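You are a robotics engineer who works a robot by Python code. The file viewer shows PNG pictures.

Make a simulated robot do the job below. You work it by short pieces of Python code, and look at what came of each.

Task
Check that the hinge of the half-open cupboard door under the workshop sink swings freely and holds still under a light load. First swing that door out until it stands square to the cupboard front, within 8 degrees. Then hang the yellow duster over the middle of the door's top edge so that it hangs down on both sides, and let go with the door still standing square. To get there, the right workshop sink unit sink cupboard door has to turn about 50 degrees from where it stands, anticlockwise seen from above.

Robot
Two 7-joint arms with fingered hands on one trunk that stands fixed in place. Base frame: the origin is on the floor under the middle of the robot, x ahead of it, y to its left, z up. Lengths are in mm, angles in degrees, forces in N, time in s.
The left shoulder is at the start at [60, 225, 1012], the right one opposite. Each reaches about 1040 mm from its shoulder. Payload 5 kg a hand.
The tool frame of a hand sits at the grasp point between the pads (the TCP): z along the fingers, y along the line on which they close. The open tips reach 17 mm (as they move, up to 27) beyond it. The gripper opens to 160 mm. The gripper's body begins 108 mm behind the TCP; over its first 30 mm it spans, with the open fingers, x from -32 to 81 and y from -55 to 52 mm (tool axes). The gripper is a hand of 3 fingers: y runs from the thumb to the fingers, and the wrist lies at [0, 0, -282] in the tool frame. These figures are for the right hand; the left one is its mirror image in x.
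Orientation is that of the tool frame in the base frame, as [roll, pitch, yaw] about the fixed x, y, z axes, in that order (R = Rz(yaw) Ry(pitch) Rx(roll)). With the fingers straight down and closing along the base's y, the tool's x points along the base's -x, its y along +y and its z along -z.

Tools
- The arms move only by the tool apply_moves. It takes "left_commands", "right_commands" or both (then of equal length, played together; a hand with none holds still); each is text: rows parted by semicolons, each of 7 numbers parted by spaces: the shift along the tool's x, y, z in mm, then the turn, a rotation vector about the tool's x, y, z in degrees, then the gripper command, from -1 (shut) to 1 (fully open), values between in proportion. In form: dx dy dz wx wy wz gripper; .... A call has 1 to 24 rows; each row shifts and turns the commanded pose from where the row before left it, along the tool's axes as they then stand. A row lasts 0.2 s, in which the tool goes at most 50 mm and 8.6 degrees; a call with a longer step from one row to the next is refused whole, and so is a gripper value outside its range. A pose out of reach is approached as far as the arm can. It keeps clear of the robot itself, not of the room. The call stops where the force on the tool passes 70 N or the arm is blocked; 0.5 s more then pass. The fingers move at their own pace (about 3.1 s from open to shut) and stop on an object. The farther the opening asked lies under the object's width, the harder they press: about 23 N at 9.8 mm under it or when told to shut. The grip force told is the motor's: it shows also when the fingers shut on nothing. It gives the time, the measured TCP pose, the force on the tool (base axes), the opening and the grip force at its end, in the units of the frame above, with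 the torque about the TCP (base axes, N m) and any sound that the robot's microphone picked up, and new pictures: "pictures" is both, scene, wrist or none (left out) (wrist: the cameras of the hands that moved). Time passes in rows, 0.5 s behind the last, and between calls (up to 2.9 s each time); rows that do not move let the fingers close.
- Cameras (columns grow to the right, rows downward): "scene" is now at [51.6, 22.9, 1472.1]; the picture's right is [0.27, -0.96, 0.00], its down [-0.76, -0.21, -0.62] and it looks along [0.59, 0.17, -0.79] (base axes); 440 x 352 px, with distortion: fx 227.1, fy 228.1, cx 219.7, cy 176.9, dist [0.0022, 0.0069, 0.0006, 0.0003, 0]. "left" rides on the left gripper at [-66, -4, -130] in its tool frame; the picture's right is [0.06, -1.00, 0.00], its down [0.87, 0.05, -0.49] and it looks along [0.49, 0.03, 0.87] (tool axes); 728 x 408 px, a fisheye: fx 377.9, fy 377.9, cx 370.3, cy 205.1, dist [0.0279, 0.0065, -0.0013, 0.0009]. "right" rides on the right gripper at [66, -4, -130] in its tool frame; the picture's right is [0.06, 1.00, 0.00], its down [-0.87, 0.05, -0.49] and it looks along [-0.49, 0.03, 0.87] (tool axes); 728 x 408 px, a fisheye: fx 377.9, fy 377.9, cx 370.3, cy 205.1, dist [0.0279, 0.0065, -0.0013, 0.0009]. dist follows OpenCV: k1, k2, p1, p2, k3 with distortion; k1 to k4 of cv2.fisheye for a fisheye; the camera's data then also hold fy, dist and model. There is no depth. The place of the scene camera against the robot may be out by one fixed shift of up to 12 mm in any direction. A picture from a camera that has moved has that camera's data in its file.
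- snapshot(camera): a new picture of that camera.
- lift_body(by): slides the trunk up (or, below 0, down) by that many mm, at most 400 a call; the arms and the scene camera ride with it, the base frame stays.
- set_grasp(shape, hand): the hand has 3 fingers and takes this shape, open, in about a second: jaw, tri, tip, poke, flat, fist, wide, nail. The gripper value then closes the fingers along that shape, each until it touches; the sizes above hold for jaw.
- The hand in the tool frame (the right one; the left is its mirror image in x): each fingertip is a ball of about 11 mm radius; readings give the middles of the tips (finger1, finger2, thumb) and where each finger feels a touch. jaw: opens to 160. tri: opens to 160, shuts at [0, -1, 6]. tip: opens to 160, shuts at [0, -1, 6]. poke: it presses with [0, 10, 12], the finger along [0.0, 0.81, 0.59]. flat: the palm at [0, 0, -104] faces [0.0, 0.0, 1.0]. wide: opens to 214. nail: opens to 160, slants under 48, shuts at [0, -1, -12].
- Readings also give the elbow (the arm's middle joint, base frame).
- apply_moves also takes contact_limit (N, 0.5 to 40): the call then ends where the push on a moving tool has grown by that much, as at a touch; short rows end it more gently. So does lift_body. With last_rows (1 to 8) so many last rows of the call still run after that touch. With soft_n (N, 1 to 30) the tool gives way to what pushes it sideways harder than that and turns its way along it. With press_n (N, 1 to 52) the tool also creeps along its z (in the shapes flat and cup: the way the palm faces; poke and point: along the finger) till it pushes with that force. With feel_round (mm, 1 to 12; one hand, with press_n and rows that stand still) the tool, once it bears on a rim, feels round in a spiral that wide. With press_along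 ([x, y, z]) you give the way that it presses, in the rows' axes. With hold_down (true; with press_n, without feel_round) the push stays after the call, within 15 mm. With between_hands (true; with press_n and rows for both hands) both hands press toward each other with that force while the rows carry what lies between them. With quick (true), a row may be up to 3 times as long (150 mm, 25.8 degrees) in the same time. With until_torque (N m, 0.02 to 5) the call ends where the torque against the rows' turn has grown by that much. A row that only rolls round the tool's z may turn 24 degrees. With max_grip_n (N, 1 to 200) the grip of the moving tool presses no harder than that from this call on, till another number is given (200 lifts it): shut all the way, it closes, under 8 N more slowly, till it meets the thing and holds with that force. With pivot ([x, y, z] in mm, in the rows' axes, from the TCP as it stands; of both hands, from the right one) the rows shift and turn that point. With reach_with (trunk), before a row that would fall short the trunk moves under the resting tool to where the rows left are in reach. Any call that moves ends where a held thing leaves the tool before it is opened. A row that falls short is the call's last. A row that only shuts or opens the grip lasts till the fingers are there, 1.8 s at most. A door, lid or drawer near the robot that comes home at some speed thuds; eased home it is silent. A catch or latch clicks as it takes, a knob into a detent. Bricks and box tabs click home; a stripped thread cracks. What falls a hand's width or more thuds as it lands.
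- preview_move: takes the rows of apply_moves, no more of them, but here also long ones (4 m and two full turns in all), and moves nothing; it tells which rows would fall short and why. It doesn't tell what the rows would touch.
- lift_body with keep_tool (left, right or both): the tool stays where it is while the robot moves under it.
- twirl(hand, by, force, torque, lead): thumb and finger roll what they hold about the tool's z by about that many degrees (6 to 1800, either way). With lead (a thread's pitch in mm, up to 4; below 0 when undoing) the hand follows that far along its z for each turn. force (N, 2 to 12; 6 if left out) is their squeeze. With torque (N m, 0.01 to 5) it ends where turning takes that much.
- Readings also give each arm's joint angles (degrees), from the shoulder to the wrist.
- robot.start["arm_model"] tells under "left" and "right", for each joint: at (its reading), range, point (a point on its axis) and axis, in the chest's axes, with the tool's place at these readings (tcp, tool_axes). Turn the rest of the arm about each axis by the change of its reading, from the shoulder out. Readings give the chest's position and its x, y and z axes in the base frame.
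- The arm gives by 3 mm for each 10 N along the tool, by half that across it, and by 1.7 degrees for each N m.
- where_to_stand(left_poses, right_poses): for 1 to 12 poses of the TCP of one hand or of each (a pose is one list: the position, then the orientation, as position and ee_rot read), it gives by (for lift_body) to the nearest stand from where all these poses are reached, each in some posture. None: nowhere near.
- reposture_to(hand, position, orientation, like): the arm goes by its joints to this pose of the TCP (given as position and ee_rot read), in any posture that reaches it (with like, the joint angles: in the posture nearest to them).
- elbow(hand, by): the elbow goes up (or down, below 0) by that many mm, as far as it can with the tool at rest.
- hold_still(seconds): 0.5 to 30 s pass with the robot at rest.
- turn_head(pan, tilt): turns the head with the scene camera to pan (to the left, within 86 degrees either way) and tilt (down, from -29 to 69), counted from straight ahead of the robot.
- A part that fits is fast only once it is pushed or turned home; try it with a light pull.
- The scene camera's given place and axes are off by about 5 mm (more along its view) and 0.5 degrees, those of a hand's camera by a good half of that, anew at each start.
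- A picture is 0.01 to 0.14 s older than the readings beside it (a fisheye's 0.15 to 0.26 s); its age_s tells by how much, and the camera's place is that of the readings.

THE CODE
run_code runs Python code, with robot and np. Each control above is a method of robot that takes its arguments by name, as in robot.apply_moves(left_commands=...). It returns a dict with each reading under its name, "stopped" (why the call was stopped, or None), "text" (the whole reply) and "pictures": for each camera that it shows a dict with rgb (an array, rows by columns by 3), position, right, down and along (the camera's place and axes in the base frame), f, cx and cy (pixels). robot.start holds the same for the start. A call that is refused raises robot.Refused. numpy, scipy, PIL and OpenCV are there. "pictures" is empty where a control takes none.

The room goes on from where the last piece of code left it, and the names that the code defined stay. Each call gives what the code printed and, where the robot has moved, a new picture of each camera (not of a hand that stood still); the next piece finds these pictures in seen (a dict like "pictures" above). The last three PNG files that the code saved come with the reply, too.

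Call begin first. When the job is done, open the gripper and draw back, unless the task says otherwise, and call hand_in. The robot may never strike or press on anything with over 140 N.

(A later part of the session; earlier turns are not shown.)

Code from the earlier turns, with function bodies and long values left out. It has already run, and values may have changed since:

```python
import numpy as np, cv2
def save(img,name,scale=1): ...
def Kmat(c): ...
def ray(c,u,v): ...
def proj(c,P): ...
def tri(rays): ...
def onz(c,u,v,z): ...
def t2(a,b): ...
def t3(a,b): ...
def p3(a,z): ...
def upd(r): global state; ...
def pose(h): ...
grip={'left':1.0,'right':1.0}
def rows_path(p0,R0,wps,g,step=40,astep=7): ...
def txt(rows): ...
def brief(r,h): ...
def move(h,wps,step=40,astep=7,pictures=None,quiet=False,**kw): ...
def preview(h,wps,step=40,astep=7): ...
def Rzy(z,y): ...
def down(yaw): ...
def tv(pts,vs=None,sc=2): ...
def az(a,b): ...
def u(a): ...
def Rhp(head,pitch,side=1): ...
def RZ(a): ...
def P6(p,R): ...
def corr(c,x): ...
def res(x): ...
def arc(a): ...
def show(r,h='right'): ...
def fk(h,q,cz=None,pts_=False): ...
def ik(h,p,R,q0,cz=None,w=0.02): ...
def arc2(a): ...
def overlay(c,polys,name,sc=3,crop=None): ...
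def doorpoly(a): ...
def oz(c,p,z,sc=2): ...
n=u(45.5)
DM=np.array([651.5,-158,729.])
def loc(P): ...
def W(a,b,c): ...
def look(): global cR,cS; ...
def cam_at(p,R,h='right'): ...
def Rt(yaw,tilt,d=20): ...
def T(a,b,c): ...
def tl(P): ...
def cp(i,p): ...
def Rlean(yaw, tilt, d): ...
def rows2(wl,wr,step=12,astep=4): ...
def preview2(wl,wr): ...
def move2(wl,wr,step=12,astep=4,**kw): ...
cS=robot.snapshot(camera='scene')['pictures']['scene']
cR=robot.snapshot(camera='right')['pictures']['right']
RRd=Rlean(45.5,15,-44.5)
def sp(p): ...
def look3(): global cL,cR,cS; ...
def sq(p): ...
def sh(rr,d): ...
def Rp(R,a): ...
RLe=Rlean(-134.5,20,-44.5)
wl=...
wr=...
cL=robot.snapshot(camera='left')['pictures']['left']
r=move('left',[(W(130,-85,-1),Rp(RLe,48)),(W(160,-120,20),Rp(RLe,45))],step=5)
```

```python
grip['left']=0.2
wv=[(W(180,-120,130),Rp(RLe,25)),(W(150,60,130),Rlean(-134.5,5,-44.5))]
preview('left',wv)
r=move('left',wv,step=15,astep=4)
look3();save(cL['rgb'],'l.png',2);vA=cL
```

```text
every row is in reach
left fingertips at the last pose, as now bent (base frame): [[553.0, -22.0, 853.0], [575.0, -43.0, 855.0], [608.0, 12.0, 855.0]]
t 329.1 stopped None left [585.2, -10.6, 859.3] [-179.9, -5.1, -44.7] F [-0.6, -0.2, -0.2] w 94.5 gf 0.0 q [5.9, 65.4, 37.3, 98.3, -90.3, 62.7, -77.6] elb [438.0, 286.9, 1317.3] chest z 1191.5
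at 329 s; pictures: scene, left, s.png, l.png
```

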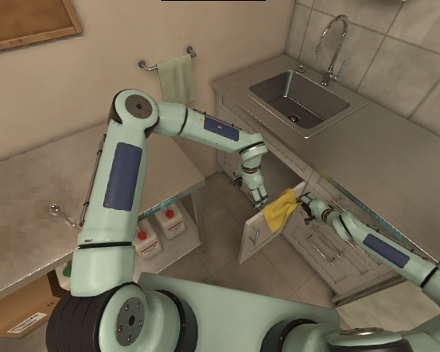

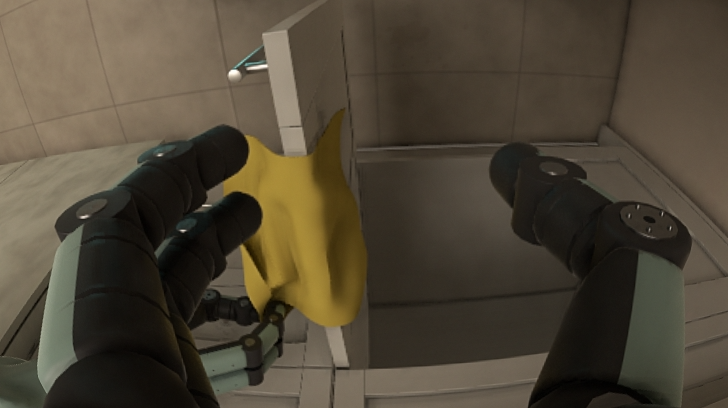

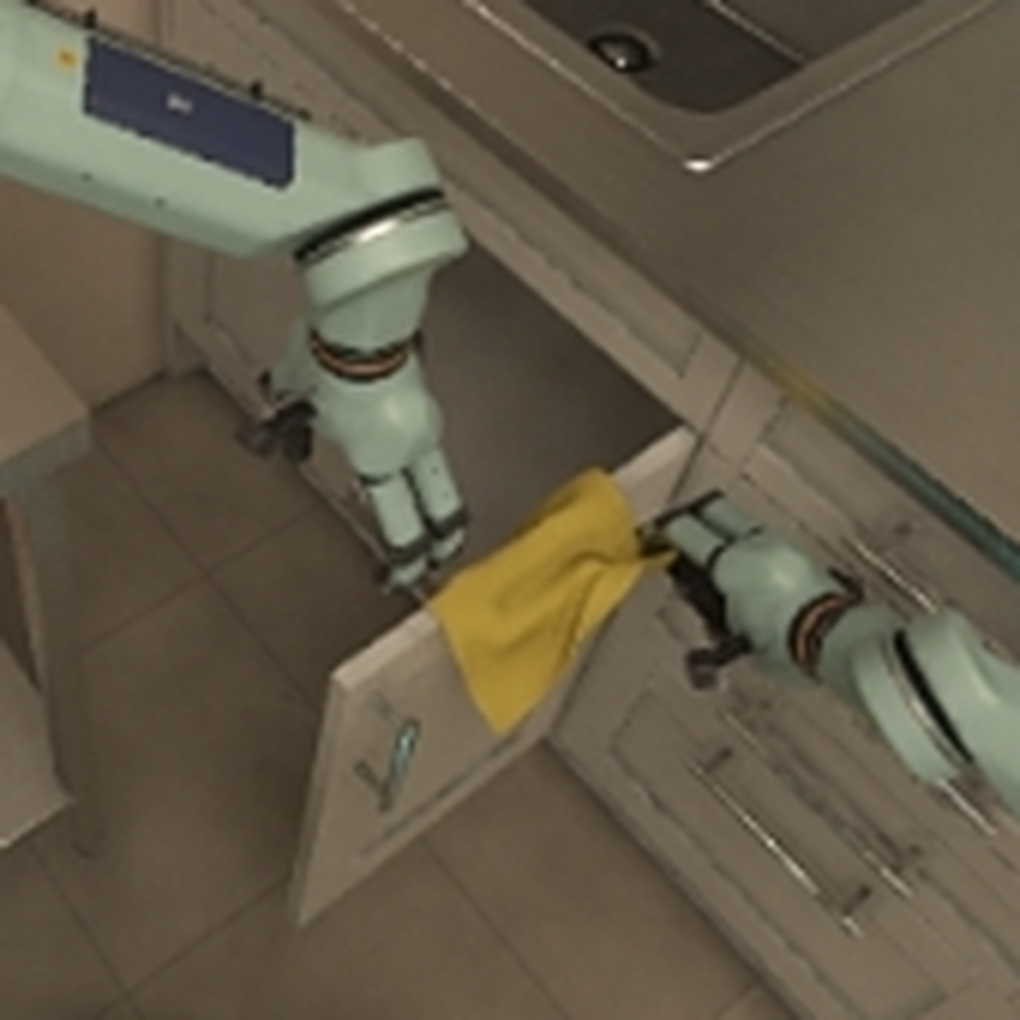

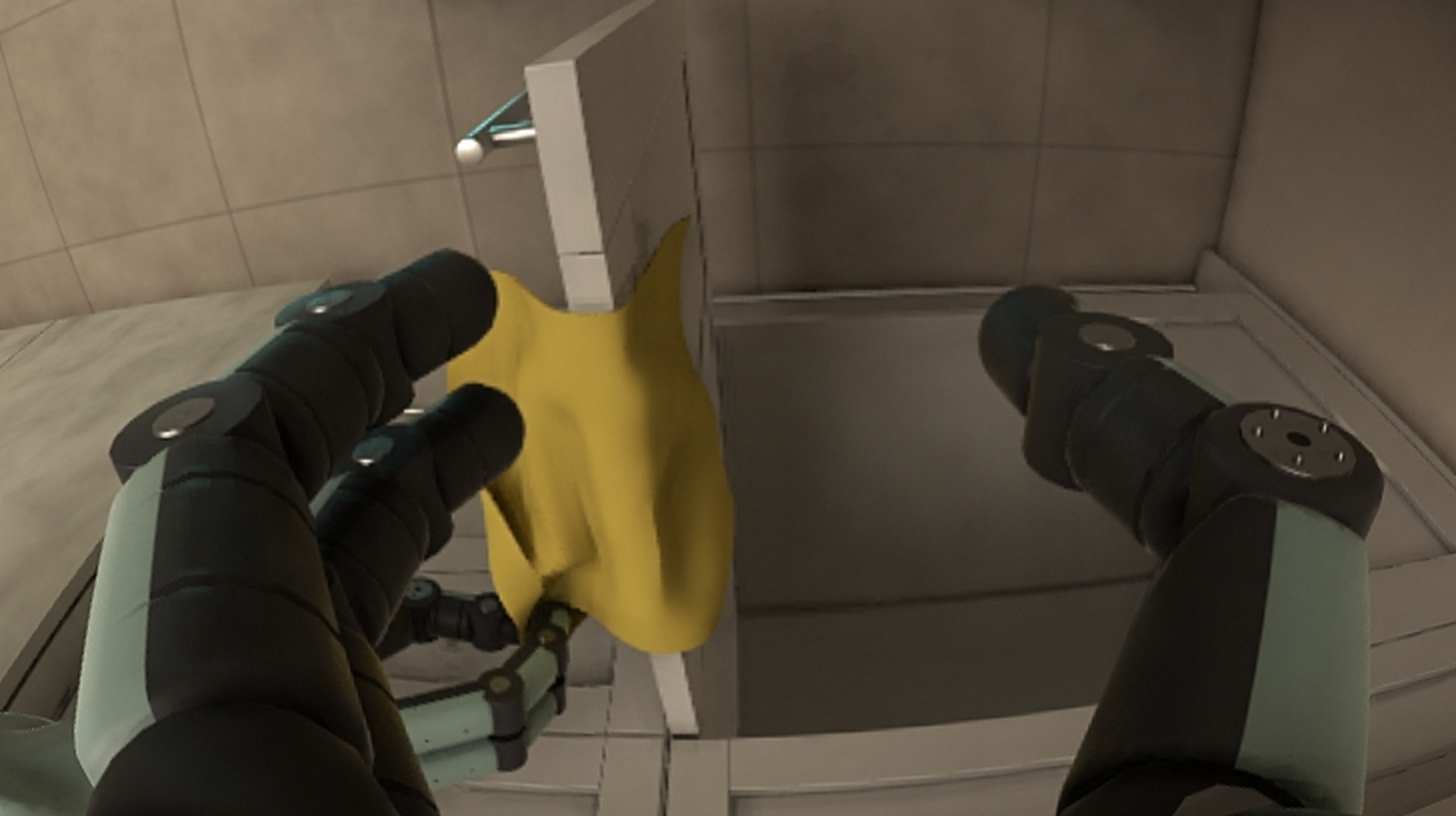

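```python
grip['left']=1
wv=[(W(70,140,120),Rlean(-175,0,0))]
preview('left',wv)
r=move('left',wv,step=15,astep=5)
look3();vB=cL
grid=[([W(a,12,0),W(a,12,-160)],(0,90,255)) for a in (-130,0,130)]+[([W(-195,12,z),W(195,12,z)],(255,0,0)) for z in (0,-60,-120)]
overlay(cL,grid,'l.png',2)
```

```text
every row is in reach
left fingertips at the last pose, as now bent (base frame): [[641.0, 2.0, 843.0], [643.0, -28.0, 844.0], [760.0, -3.0, 845.0]]
t 331.4 stopped None left [699.8, -7.2, 850.1] [179.8, 0.4, -84.6] F [-0.3, 0.6, 0.2] w 160.0 gf 0.0 q [-0.9, 76.8, 34.3, 63.2, -83.0, 78.8, -147.8] elb [458.5, 216.2, 1257.9] chest z 1191.1
at 331 s; pictures: scene, left, s.png, l.png
```

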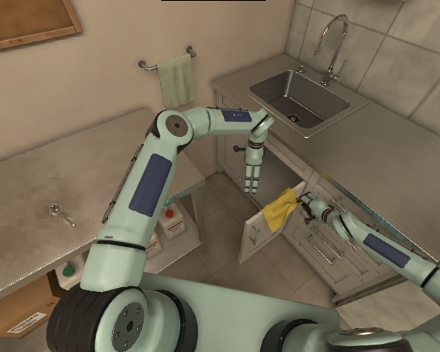

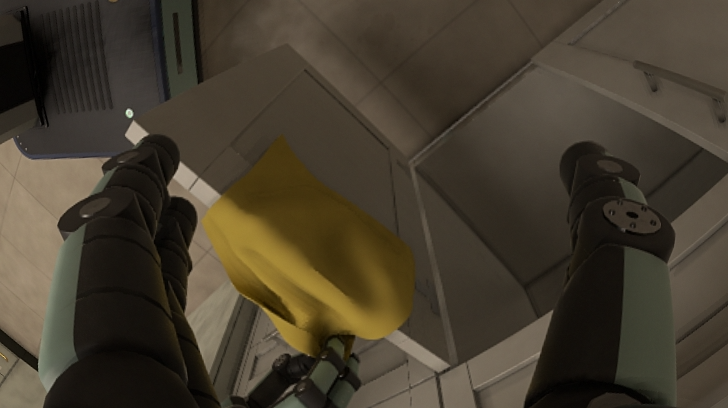

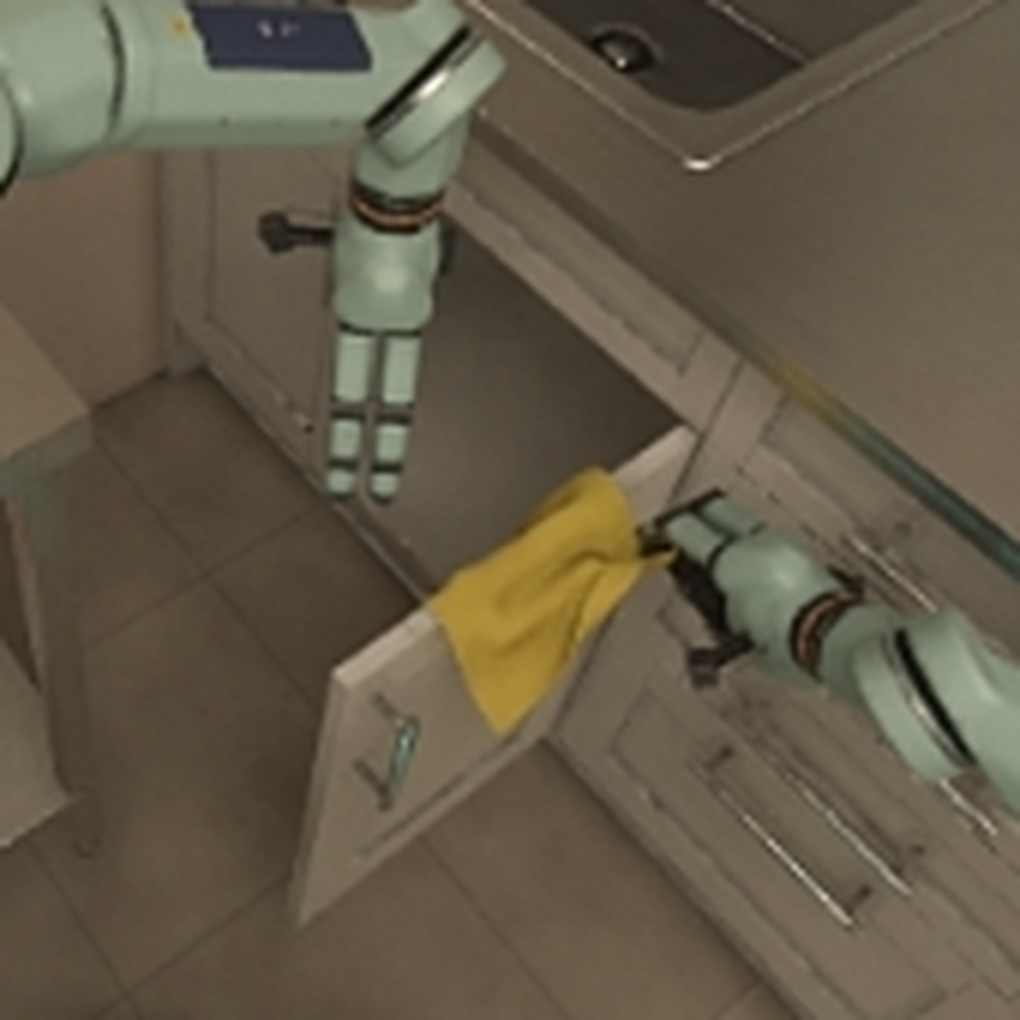

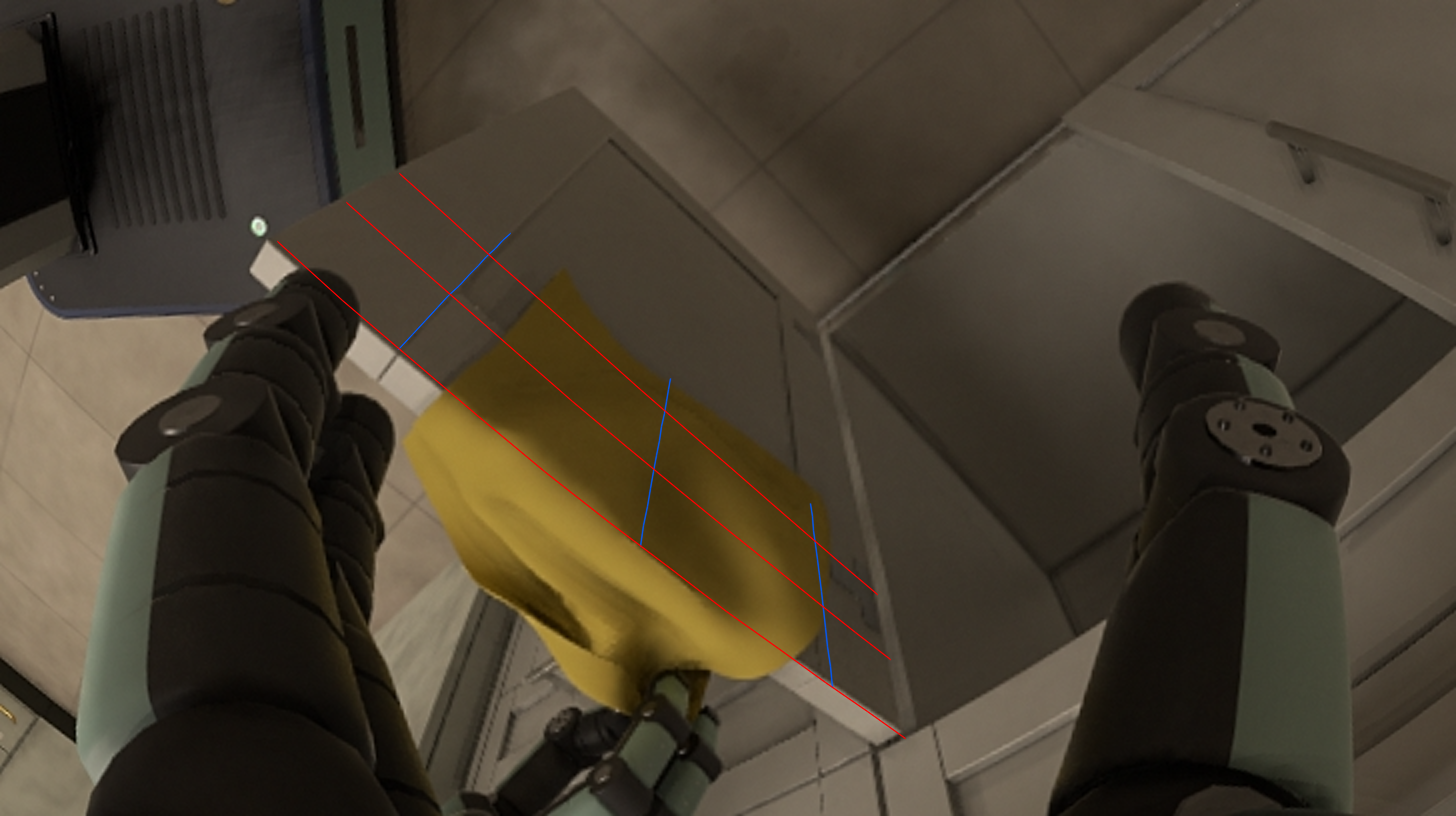

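```python
P,e=tv([(690,217),(565,268)],[vA,vB]);print('inner free-end corner',loc(P),e)
P,e=tv([(615,312),(443,390)],[vA,vB]);print('top, free-end side',loc(P),e)
P,e=tv([(733,520),(825,510)],[vA,vB]);print('inner hinge side',loc(P),e)
P,e=tv([(685,652),(775,672)],[vA,vB]);print('top hinge side',loc(P),e)
o,d=sq((502,735))
for nn in (-25,-45,-65,-85):
    t=(nn-(o-DM)@n)/(d@n);Q=o+d*t;print('outer corner',loc(Q),proj(vA,Q)*2,proj(vB,Q)*2)
```

```text
inner free-end corner [  93.5   29.4 -133.5] [0.9, 0.9]
top, free-end side [104.8   8.6  -1.4] [1.4, 1.4]
inner hinge side [-109.1   37.1 -111.7] [1.8, 1.8]
top hinge side [-83.5  14.   16.4] [2.5, 2.5]
outer corner [ -30.1  -25.  -346.6] [[653.6 271.2]] [[683.6 329.6]]
outer corner [  12.5  -45.  -254.1] [[608.6 271.5]] [[615.7 357.6]]
outer corner [  55.   -65.  -161.6] [[545.1 272.4]] [[525. 396.]]
outer corner [ 97.6 -85.  -69.2] [[450.1 274.8]] [[402.3 449.6]]
at 331 s; pictures: none, as the robot has not moved
```

```python
r=upd(robot.apply_moves(right_commands='0 0 0 0 0 0 -0.3; 0 0 0 0 0 0 -0.3; 0 0 0 0 0 0 -0.3')); grip['right']=-0.3
brief(r,'right')
look3();save(cL['rgb'],'l.png',2)
```

```text
t 332.8 stopped None right [672.2, -270.4, 725.4] [131.2, 10.5, 124.5] F [0.2, -0.6, -0.2] w 56.1 gf 0.0 q [71.9, 90.5, 56.7, 105.2, -157.4, 30.9, 19.9] elb [215.3, -566.7, 1037.8] chest z 1191.1
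at 333 s; pictures: scene, right, s.png, l.png
```

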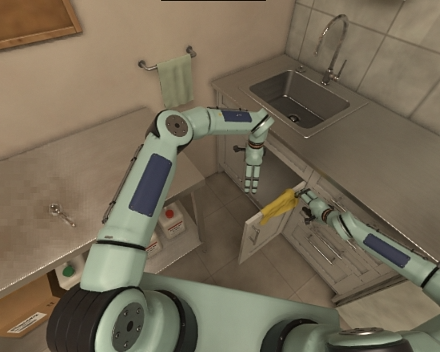

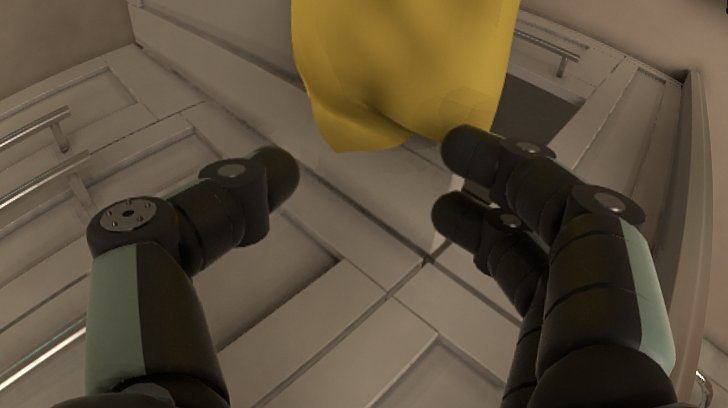

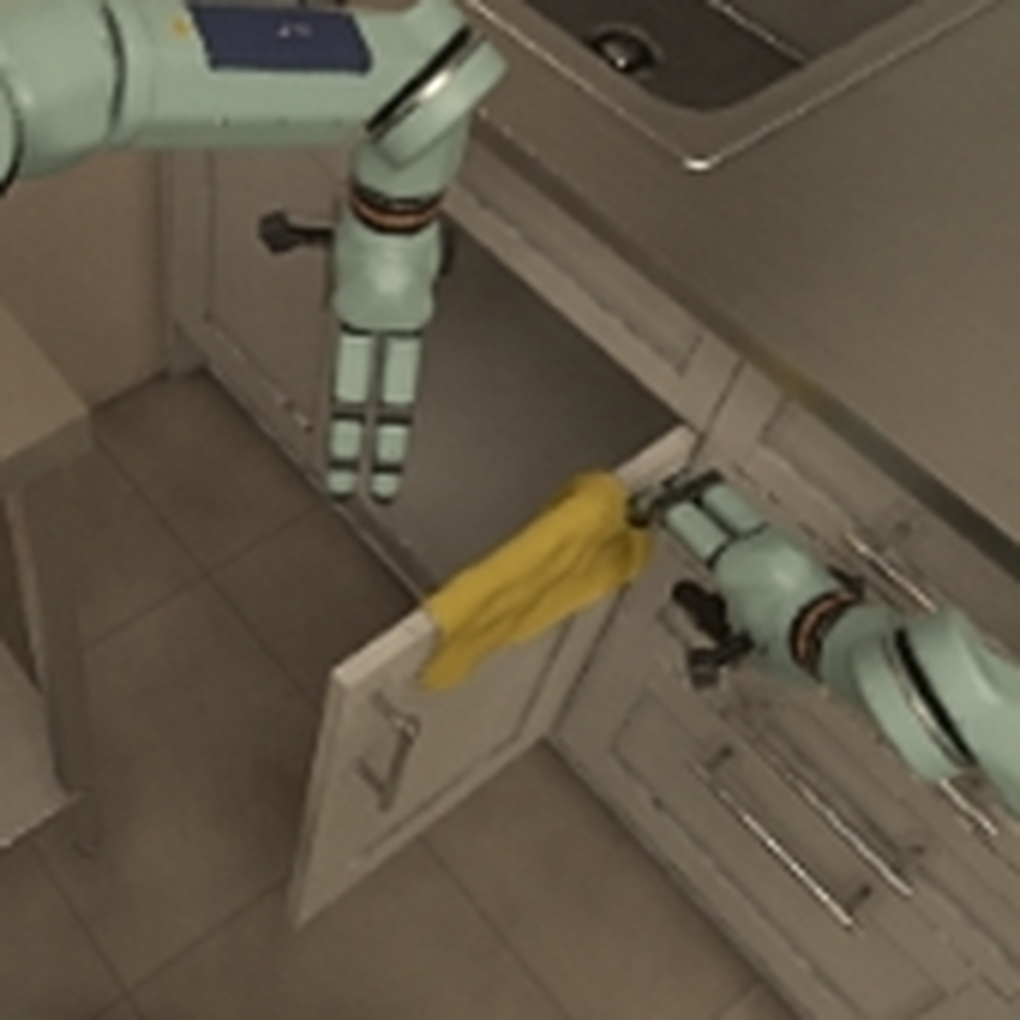

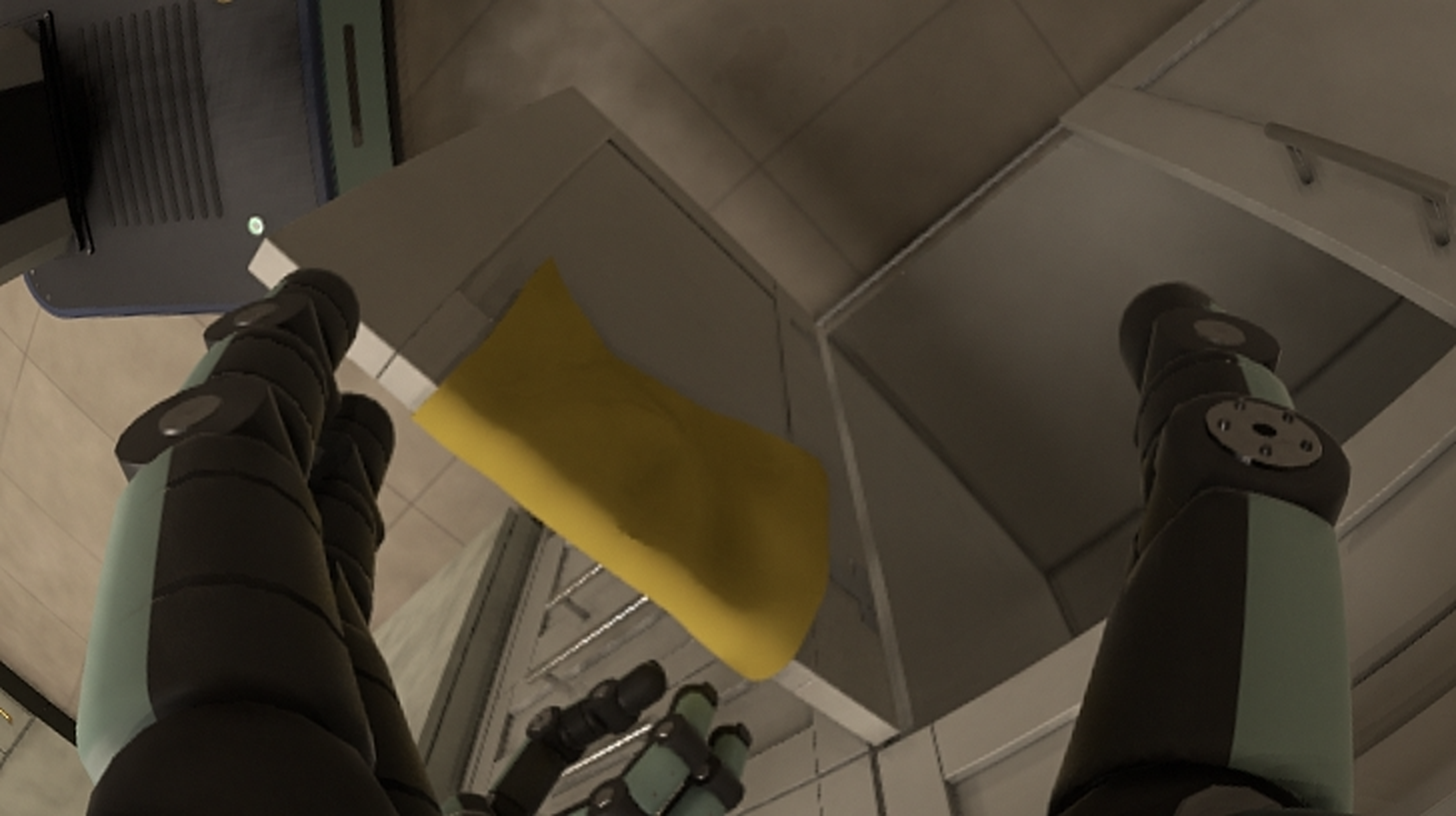

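```python
def ymask(img):
    f=img.astype(float);return (f[...,0]>50)&(f[...,2]<0.45*f[...,0])&(f[...,1]>0.65*f[...,0])
def stat(c):
    M=ymask(c['rgb']);ys,xs=np.nonzero(M);return int(M.sum()),round(xs.mean(),1),round(ys.mean(),1)
print('0',stat(cL))
r=move('right',[(W(-70,-120,10),Rp(RRd,45))],step=10)
for i in range(3):
    look3();print(stat(cL),stat(cR),stat(cS))
    r=upd(robot.hold_still(seconds=2))
look3();print(stat(cL),stat(cR),stat(cS));save(cL['rgb'],'l.png',2);save(cR['rgb'],'r.png',2)
```

```text
0 (20347, np.float64(321.4), np.float64(238.5))
t 335.8 stopped None right [615.8, -293.2, 739.5] [133.7, 10.3, 124.7] F [0.1, -0.7, -0.4] w 56.5 gf 0.0 q [78.2, 86.2, 56.0, 114.5, -158.6, 34.5, 19.6] elb [174.5, -591.6, 1061.6] chest z 1191.1
(20489, np.float64(321.7), np.float64(238.3)) (21973, np.float64(442.1), np.float64(63.0)) (4891, np.float64(61.2), np.float64(137.6))
(20418, np.float64(321.5), np.float64(238.3)) (21757, np.float64(443.0), np.float64(62.9)) (4885, np.float64(60.9), np.float64(138.8))
(20470, np.float64(321.6), np.float64(238.3)) (21756, np.float64(443.0), np.float64(62.9)) (4875, np.float64(61.0), np.float64(138.9))
(20456, np.float64(321.5), np.float64(238.3)) (21789, np.float64(443.2), np.float64(63.1)) (4887, np.float64(61.2), np.float64(139.0))
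at 342 s; pictures: scene, right, s.png, l.png, r.png
```

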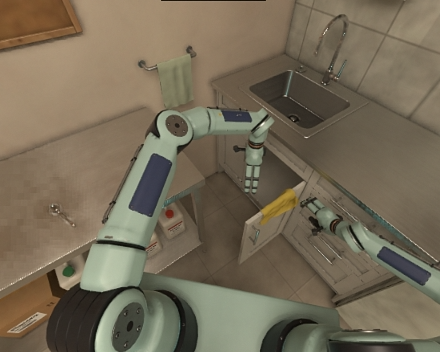

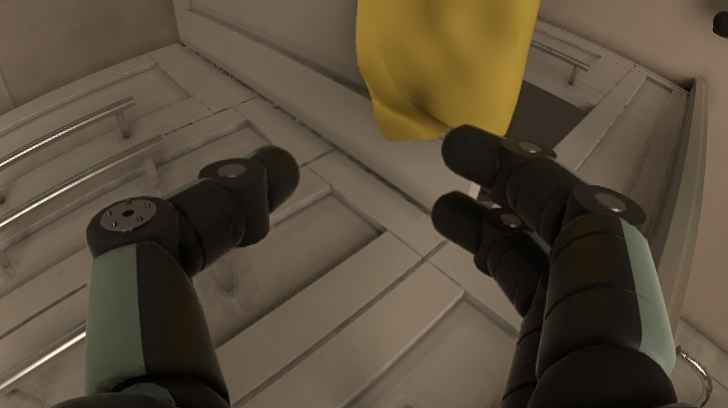

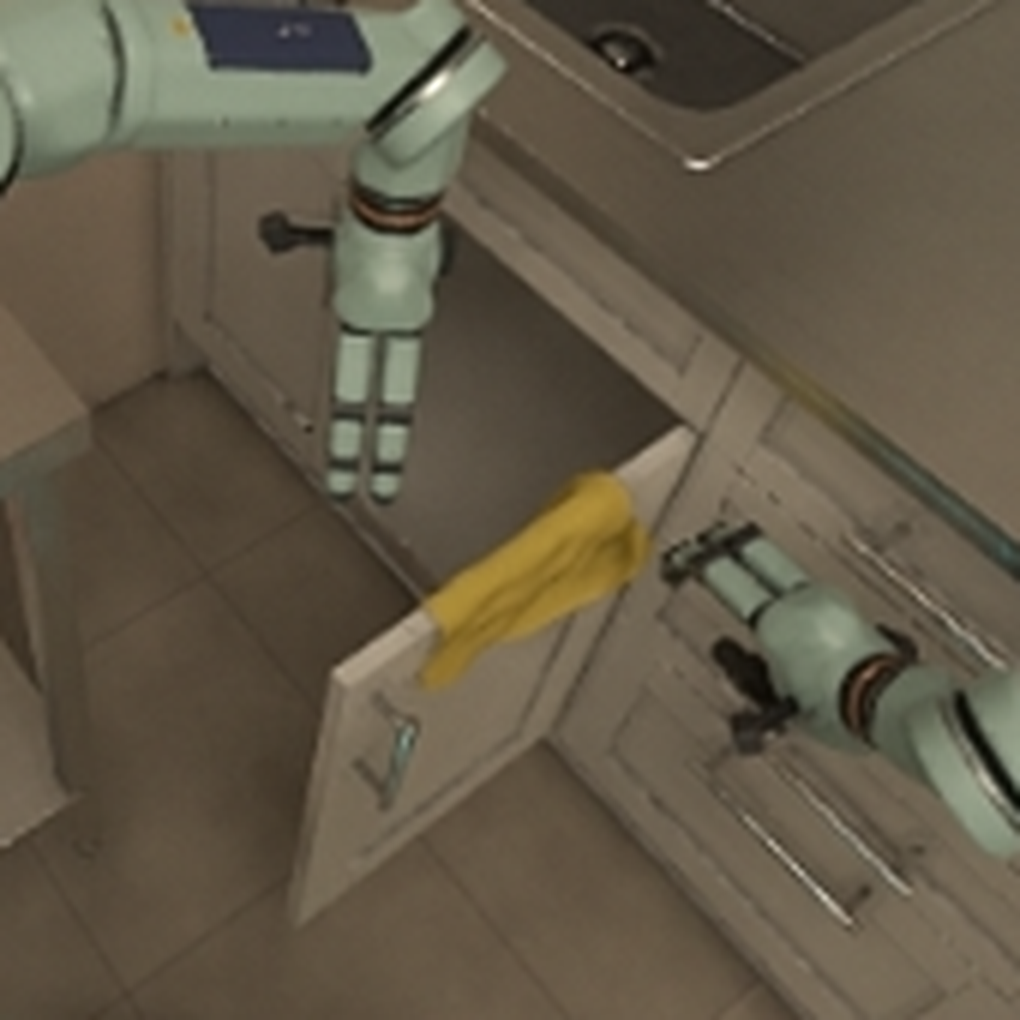

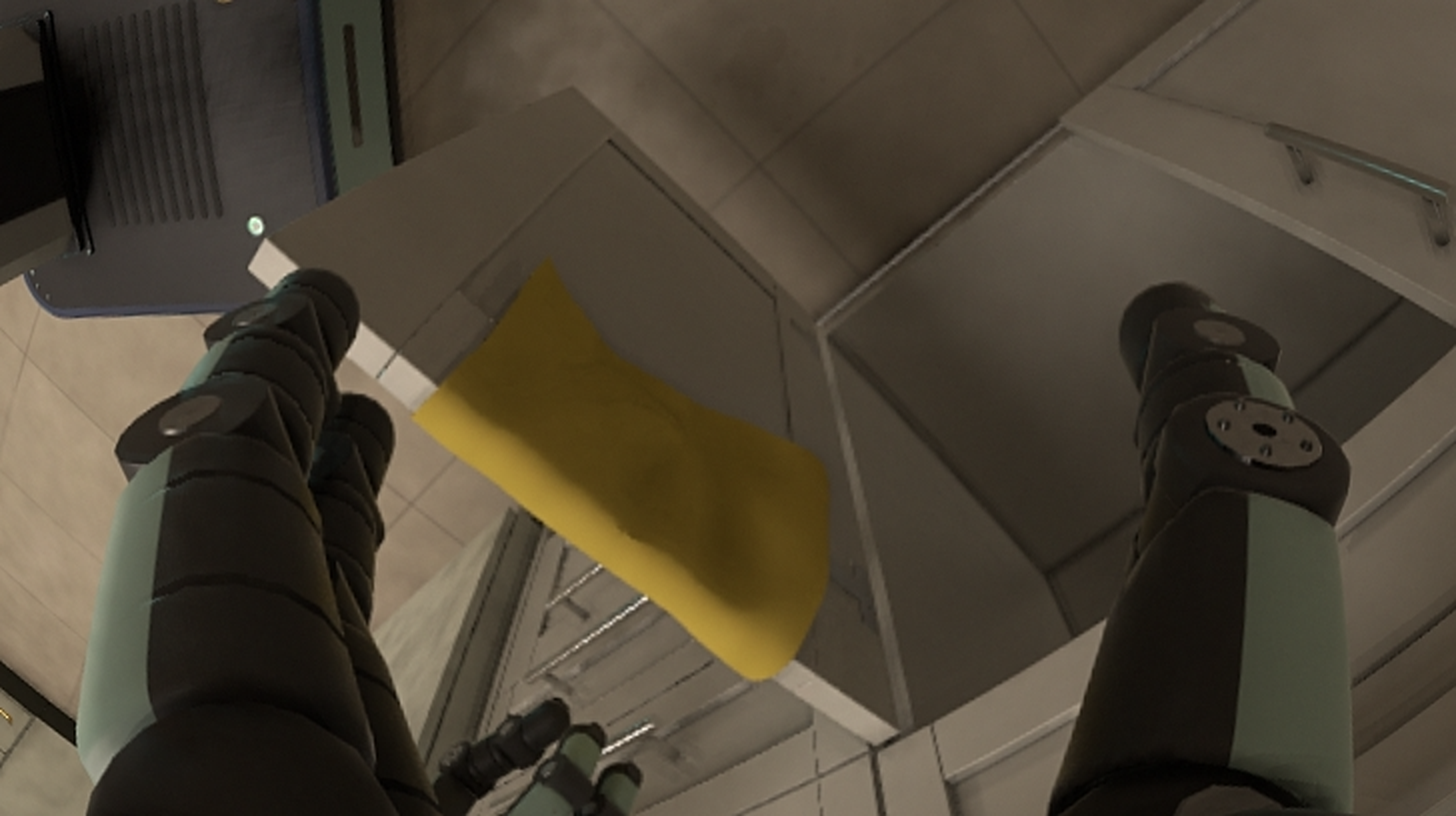

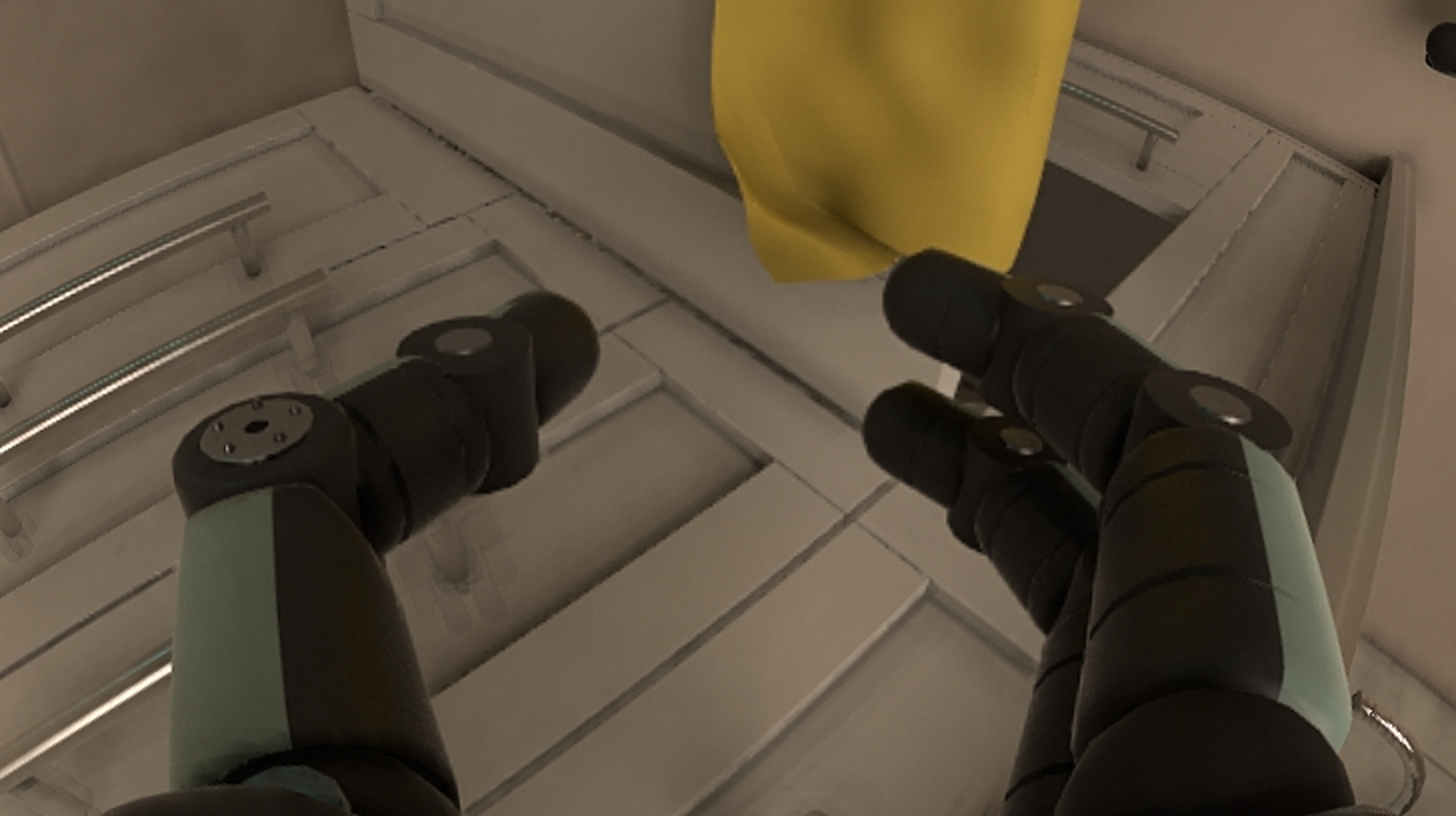

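```python
wv=[(W(-30,-150,160),Rp(RRd,25)),(W(0,-170,260),Rlean(95,10,45))]
preview('right',wv)
r=move('right',wv,step=15,astep=4)
grip['right']=1
r=upd(robot.apply_moves(right_commands='0 0 0 0 0 0 1; 0 0 0 0 0 0 1'))
r=upd(robot.hold_still(seconds=15))
look3();print(stat(cL))
grid=[([W(a,-14,0),W(a,-14,-160)],(0,90,255)) for a in (-130,0,130)]+[([W(-195,-10,z),W(195,-10,z)],(255,0,0)) for z in (0,-60,-120)]
overlay(cR,grid,'r.png',2)
```

```text
every row is in reach
right fingertips at the last pose, as now bent (base frame): [[515.0, -242.0, 986.0], [544.0, -240.0, 990.0], [536.0, -318.0, 980.0]]
t 347.6 stopped None right [531.1, -280.6, 990.0] [173.2, 7.4, -175.5] F [0.1, 0.0, 0.1] w 56.5 gf 0.2 q [57.5, 41.8, 66.9, 118.5, -84.5, 67.4, -68.2] elb [240.2, -526.5, 1386.3] chest z 1188.9
(20462, np.float64(321.6), np.float64(238.3))
at 365 s; pictures: scene, right, s.png, r.png
```

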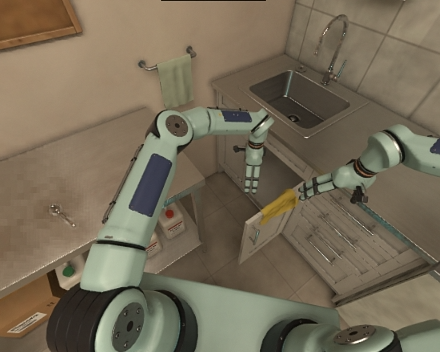

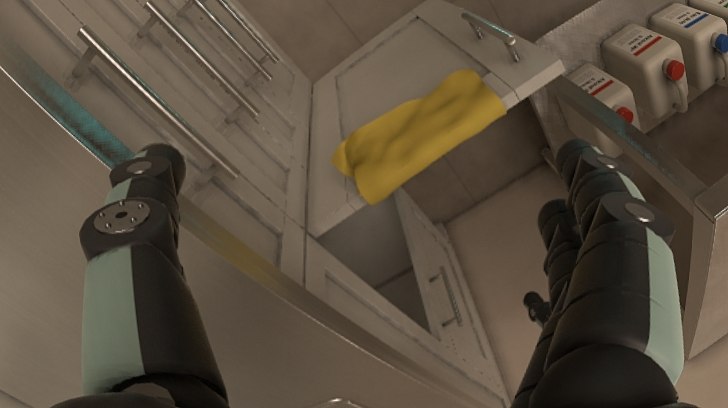

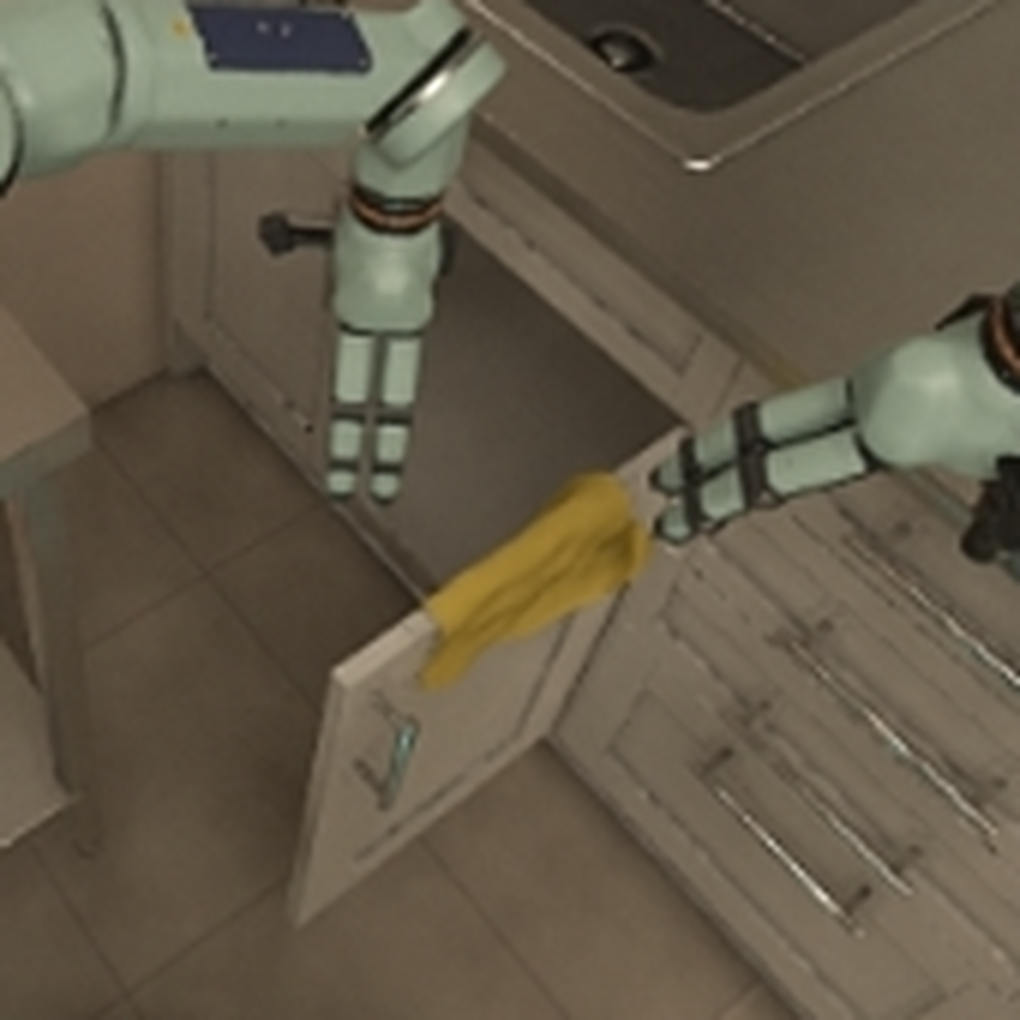

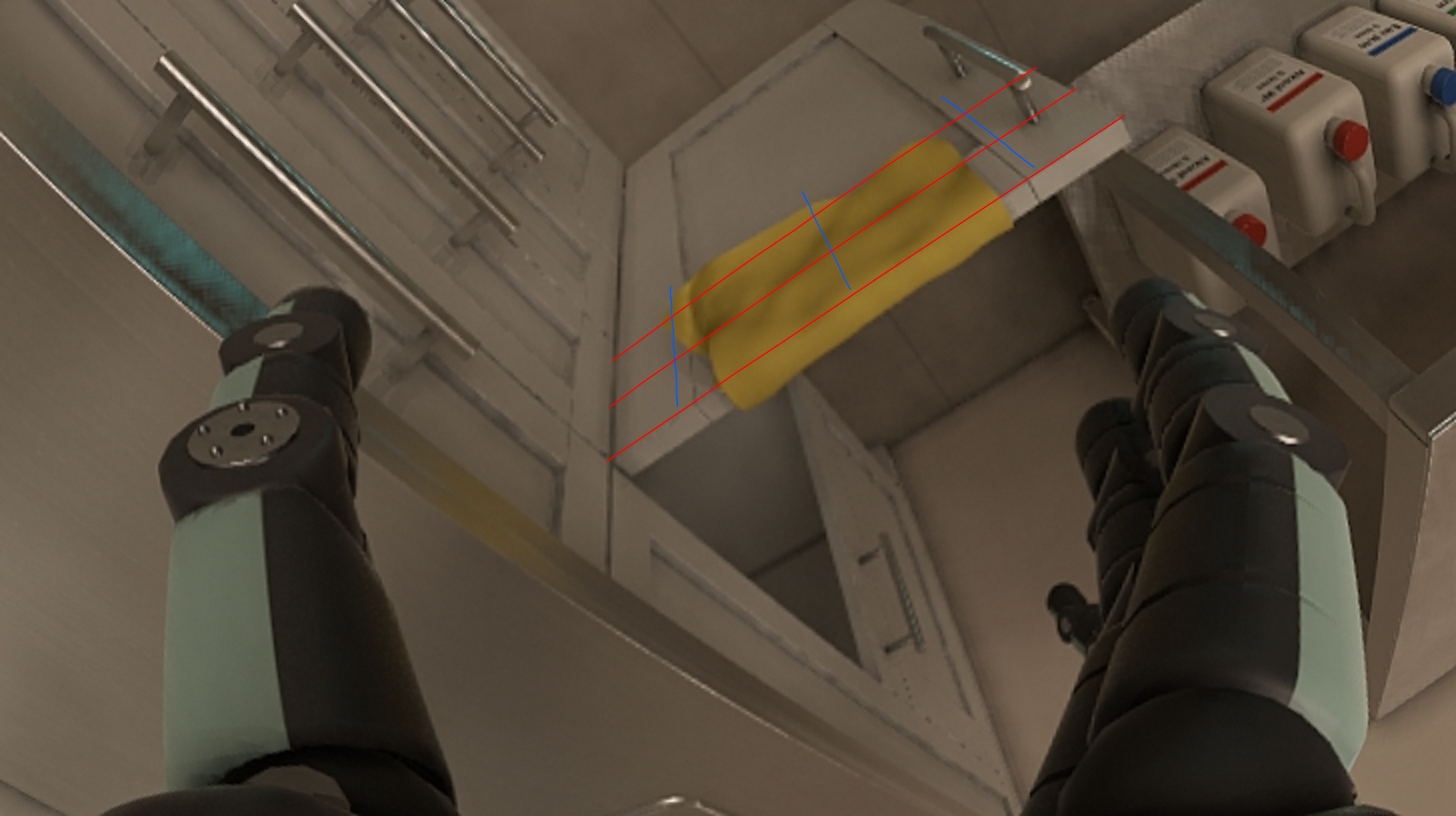

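```python
a=oz(cR,(609,459),729);b=oz(cR,(1123,120),729);print('door',az(a,b),'cloth ends',loc(oz(cR,(1005,208),729)),loc(oz(cR,(728,392),729)))
wv=[(W(100,120,330),down(-165)),([540,200,1150],down(-125))]
preview('left',wv)
r=move('left',wv,step=20,astep=5)
r=move('right',[(W(0,-220,400),Rlean(100,5,45))],step=20,astep=5)
r=upd(robot.hold_still(seconds=5))
look3();print(r['left_grip_width'],r['right_grip_width'])
```

```text
door 135.14728062605656 cloth ends [103.2  -1.4   0. ] [-99.3  -1.4   0. ]
every row is in reach
left fingertips at the last pose, as now bent (base frame): [[476.0, 135.0, 1143.0], [500.0, 117.0, 1143.0], [593.0, 276.0, 1145.0]]
t 370.4 stopped None left [540.5, 201.2, 1150.0] [179.6, -0.2, -35.2] F [0.0, 0.0, 0.0] w 160.0 gf 0.1 q [22.1, 24.3, 44.6, 102.1, -62.1, 85.8, -113.7] elb [247.2, 391.0, 1507.3] chest z 1188.6
t 372.5 stopped None right [498.1, -312.6, 1127.6] [177.2, 4.4, -169.9] F [-0.1, -0.7, 0.7] w 159.7 gf 0.0 q [66.6, 26.6, 80.8, 113.1, -70.6, 83.1, -91.9] elb [169.6, -493.2, 1474.2] chest z 1191.8
160.0 159.7
at 377 s; pictures: scene, right, left, s.png
```

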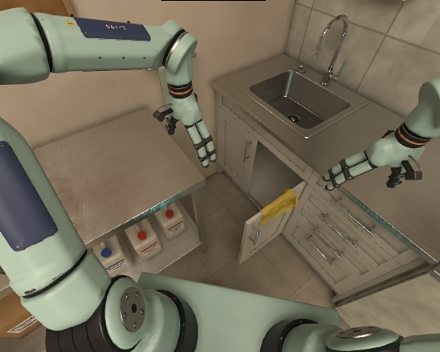

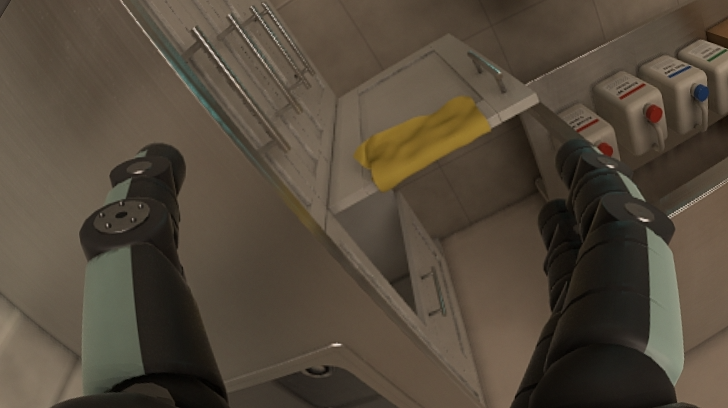

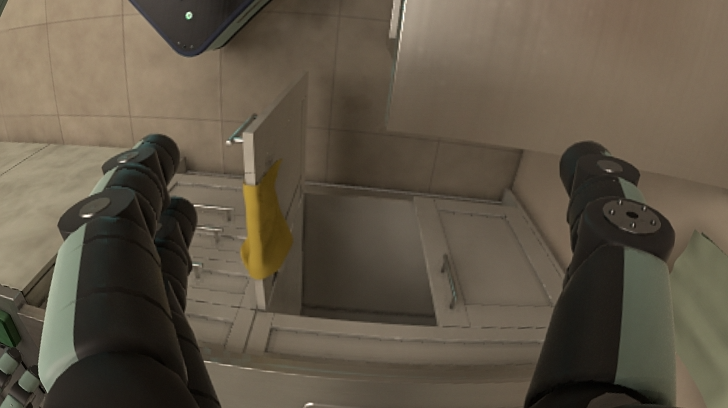

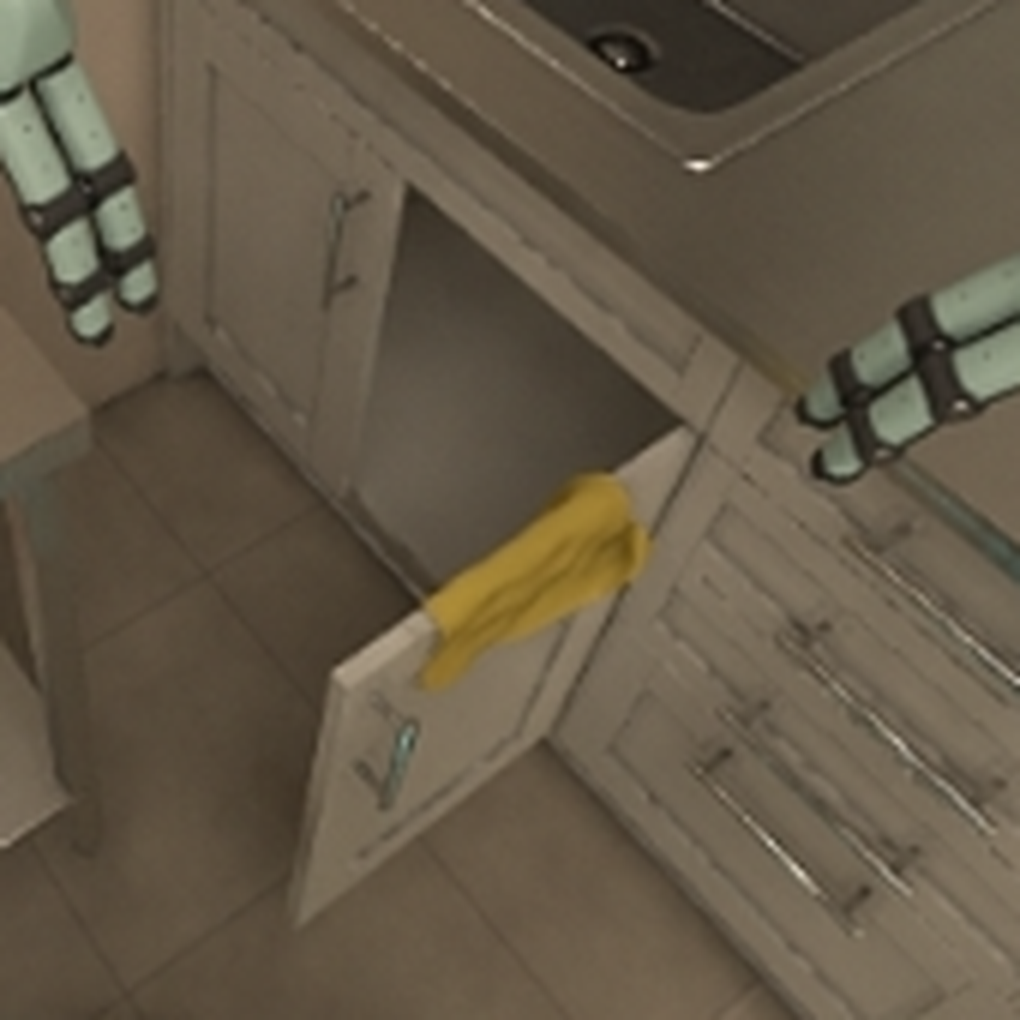

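Request:
hand_in()

```text
Handed in.
```

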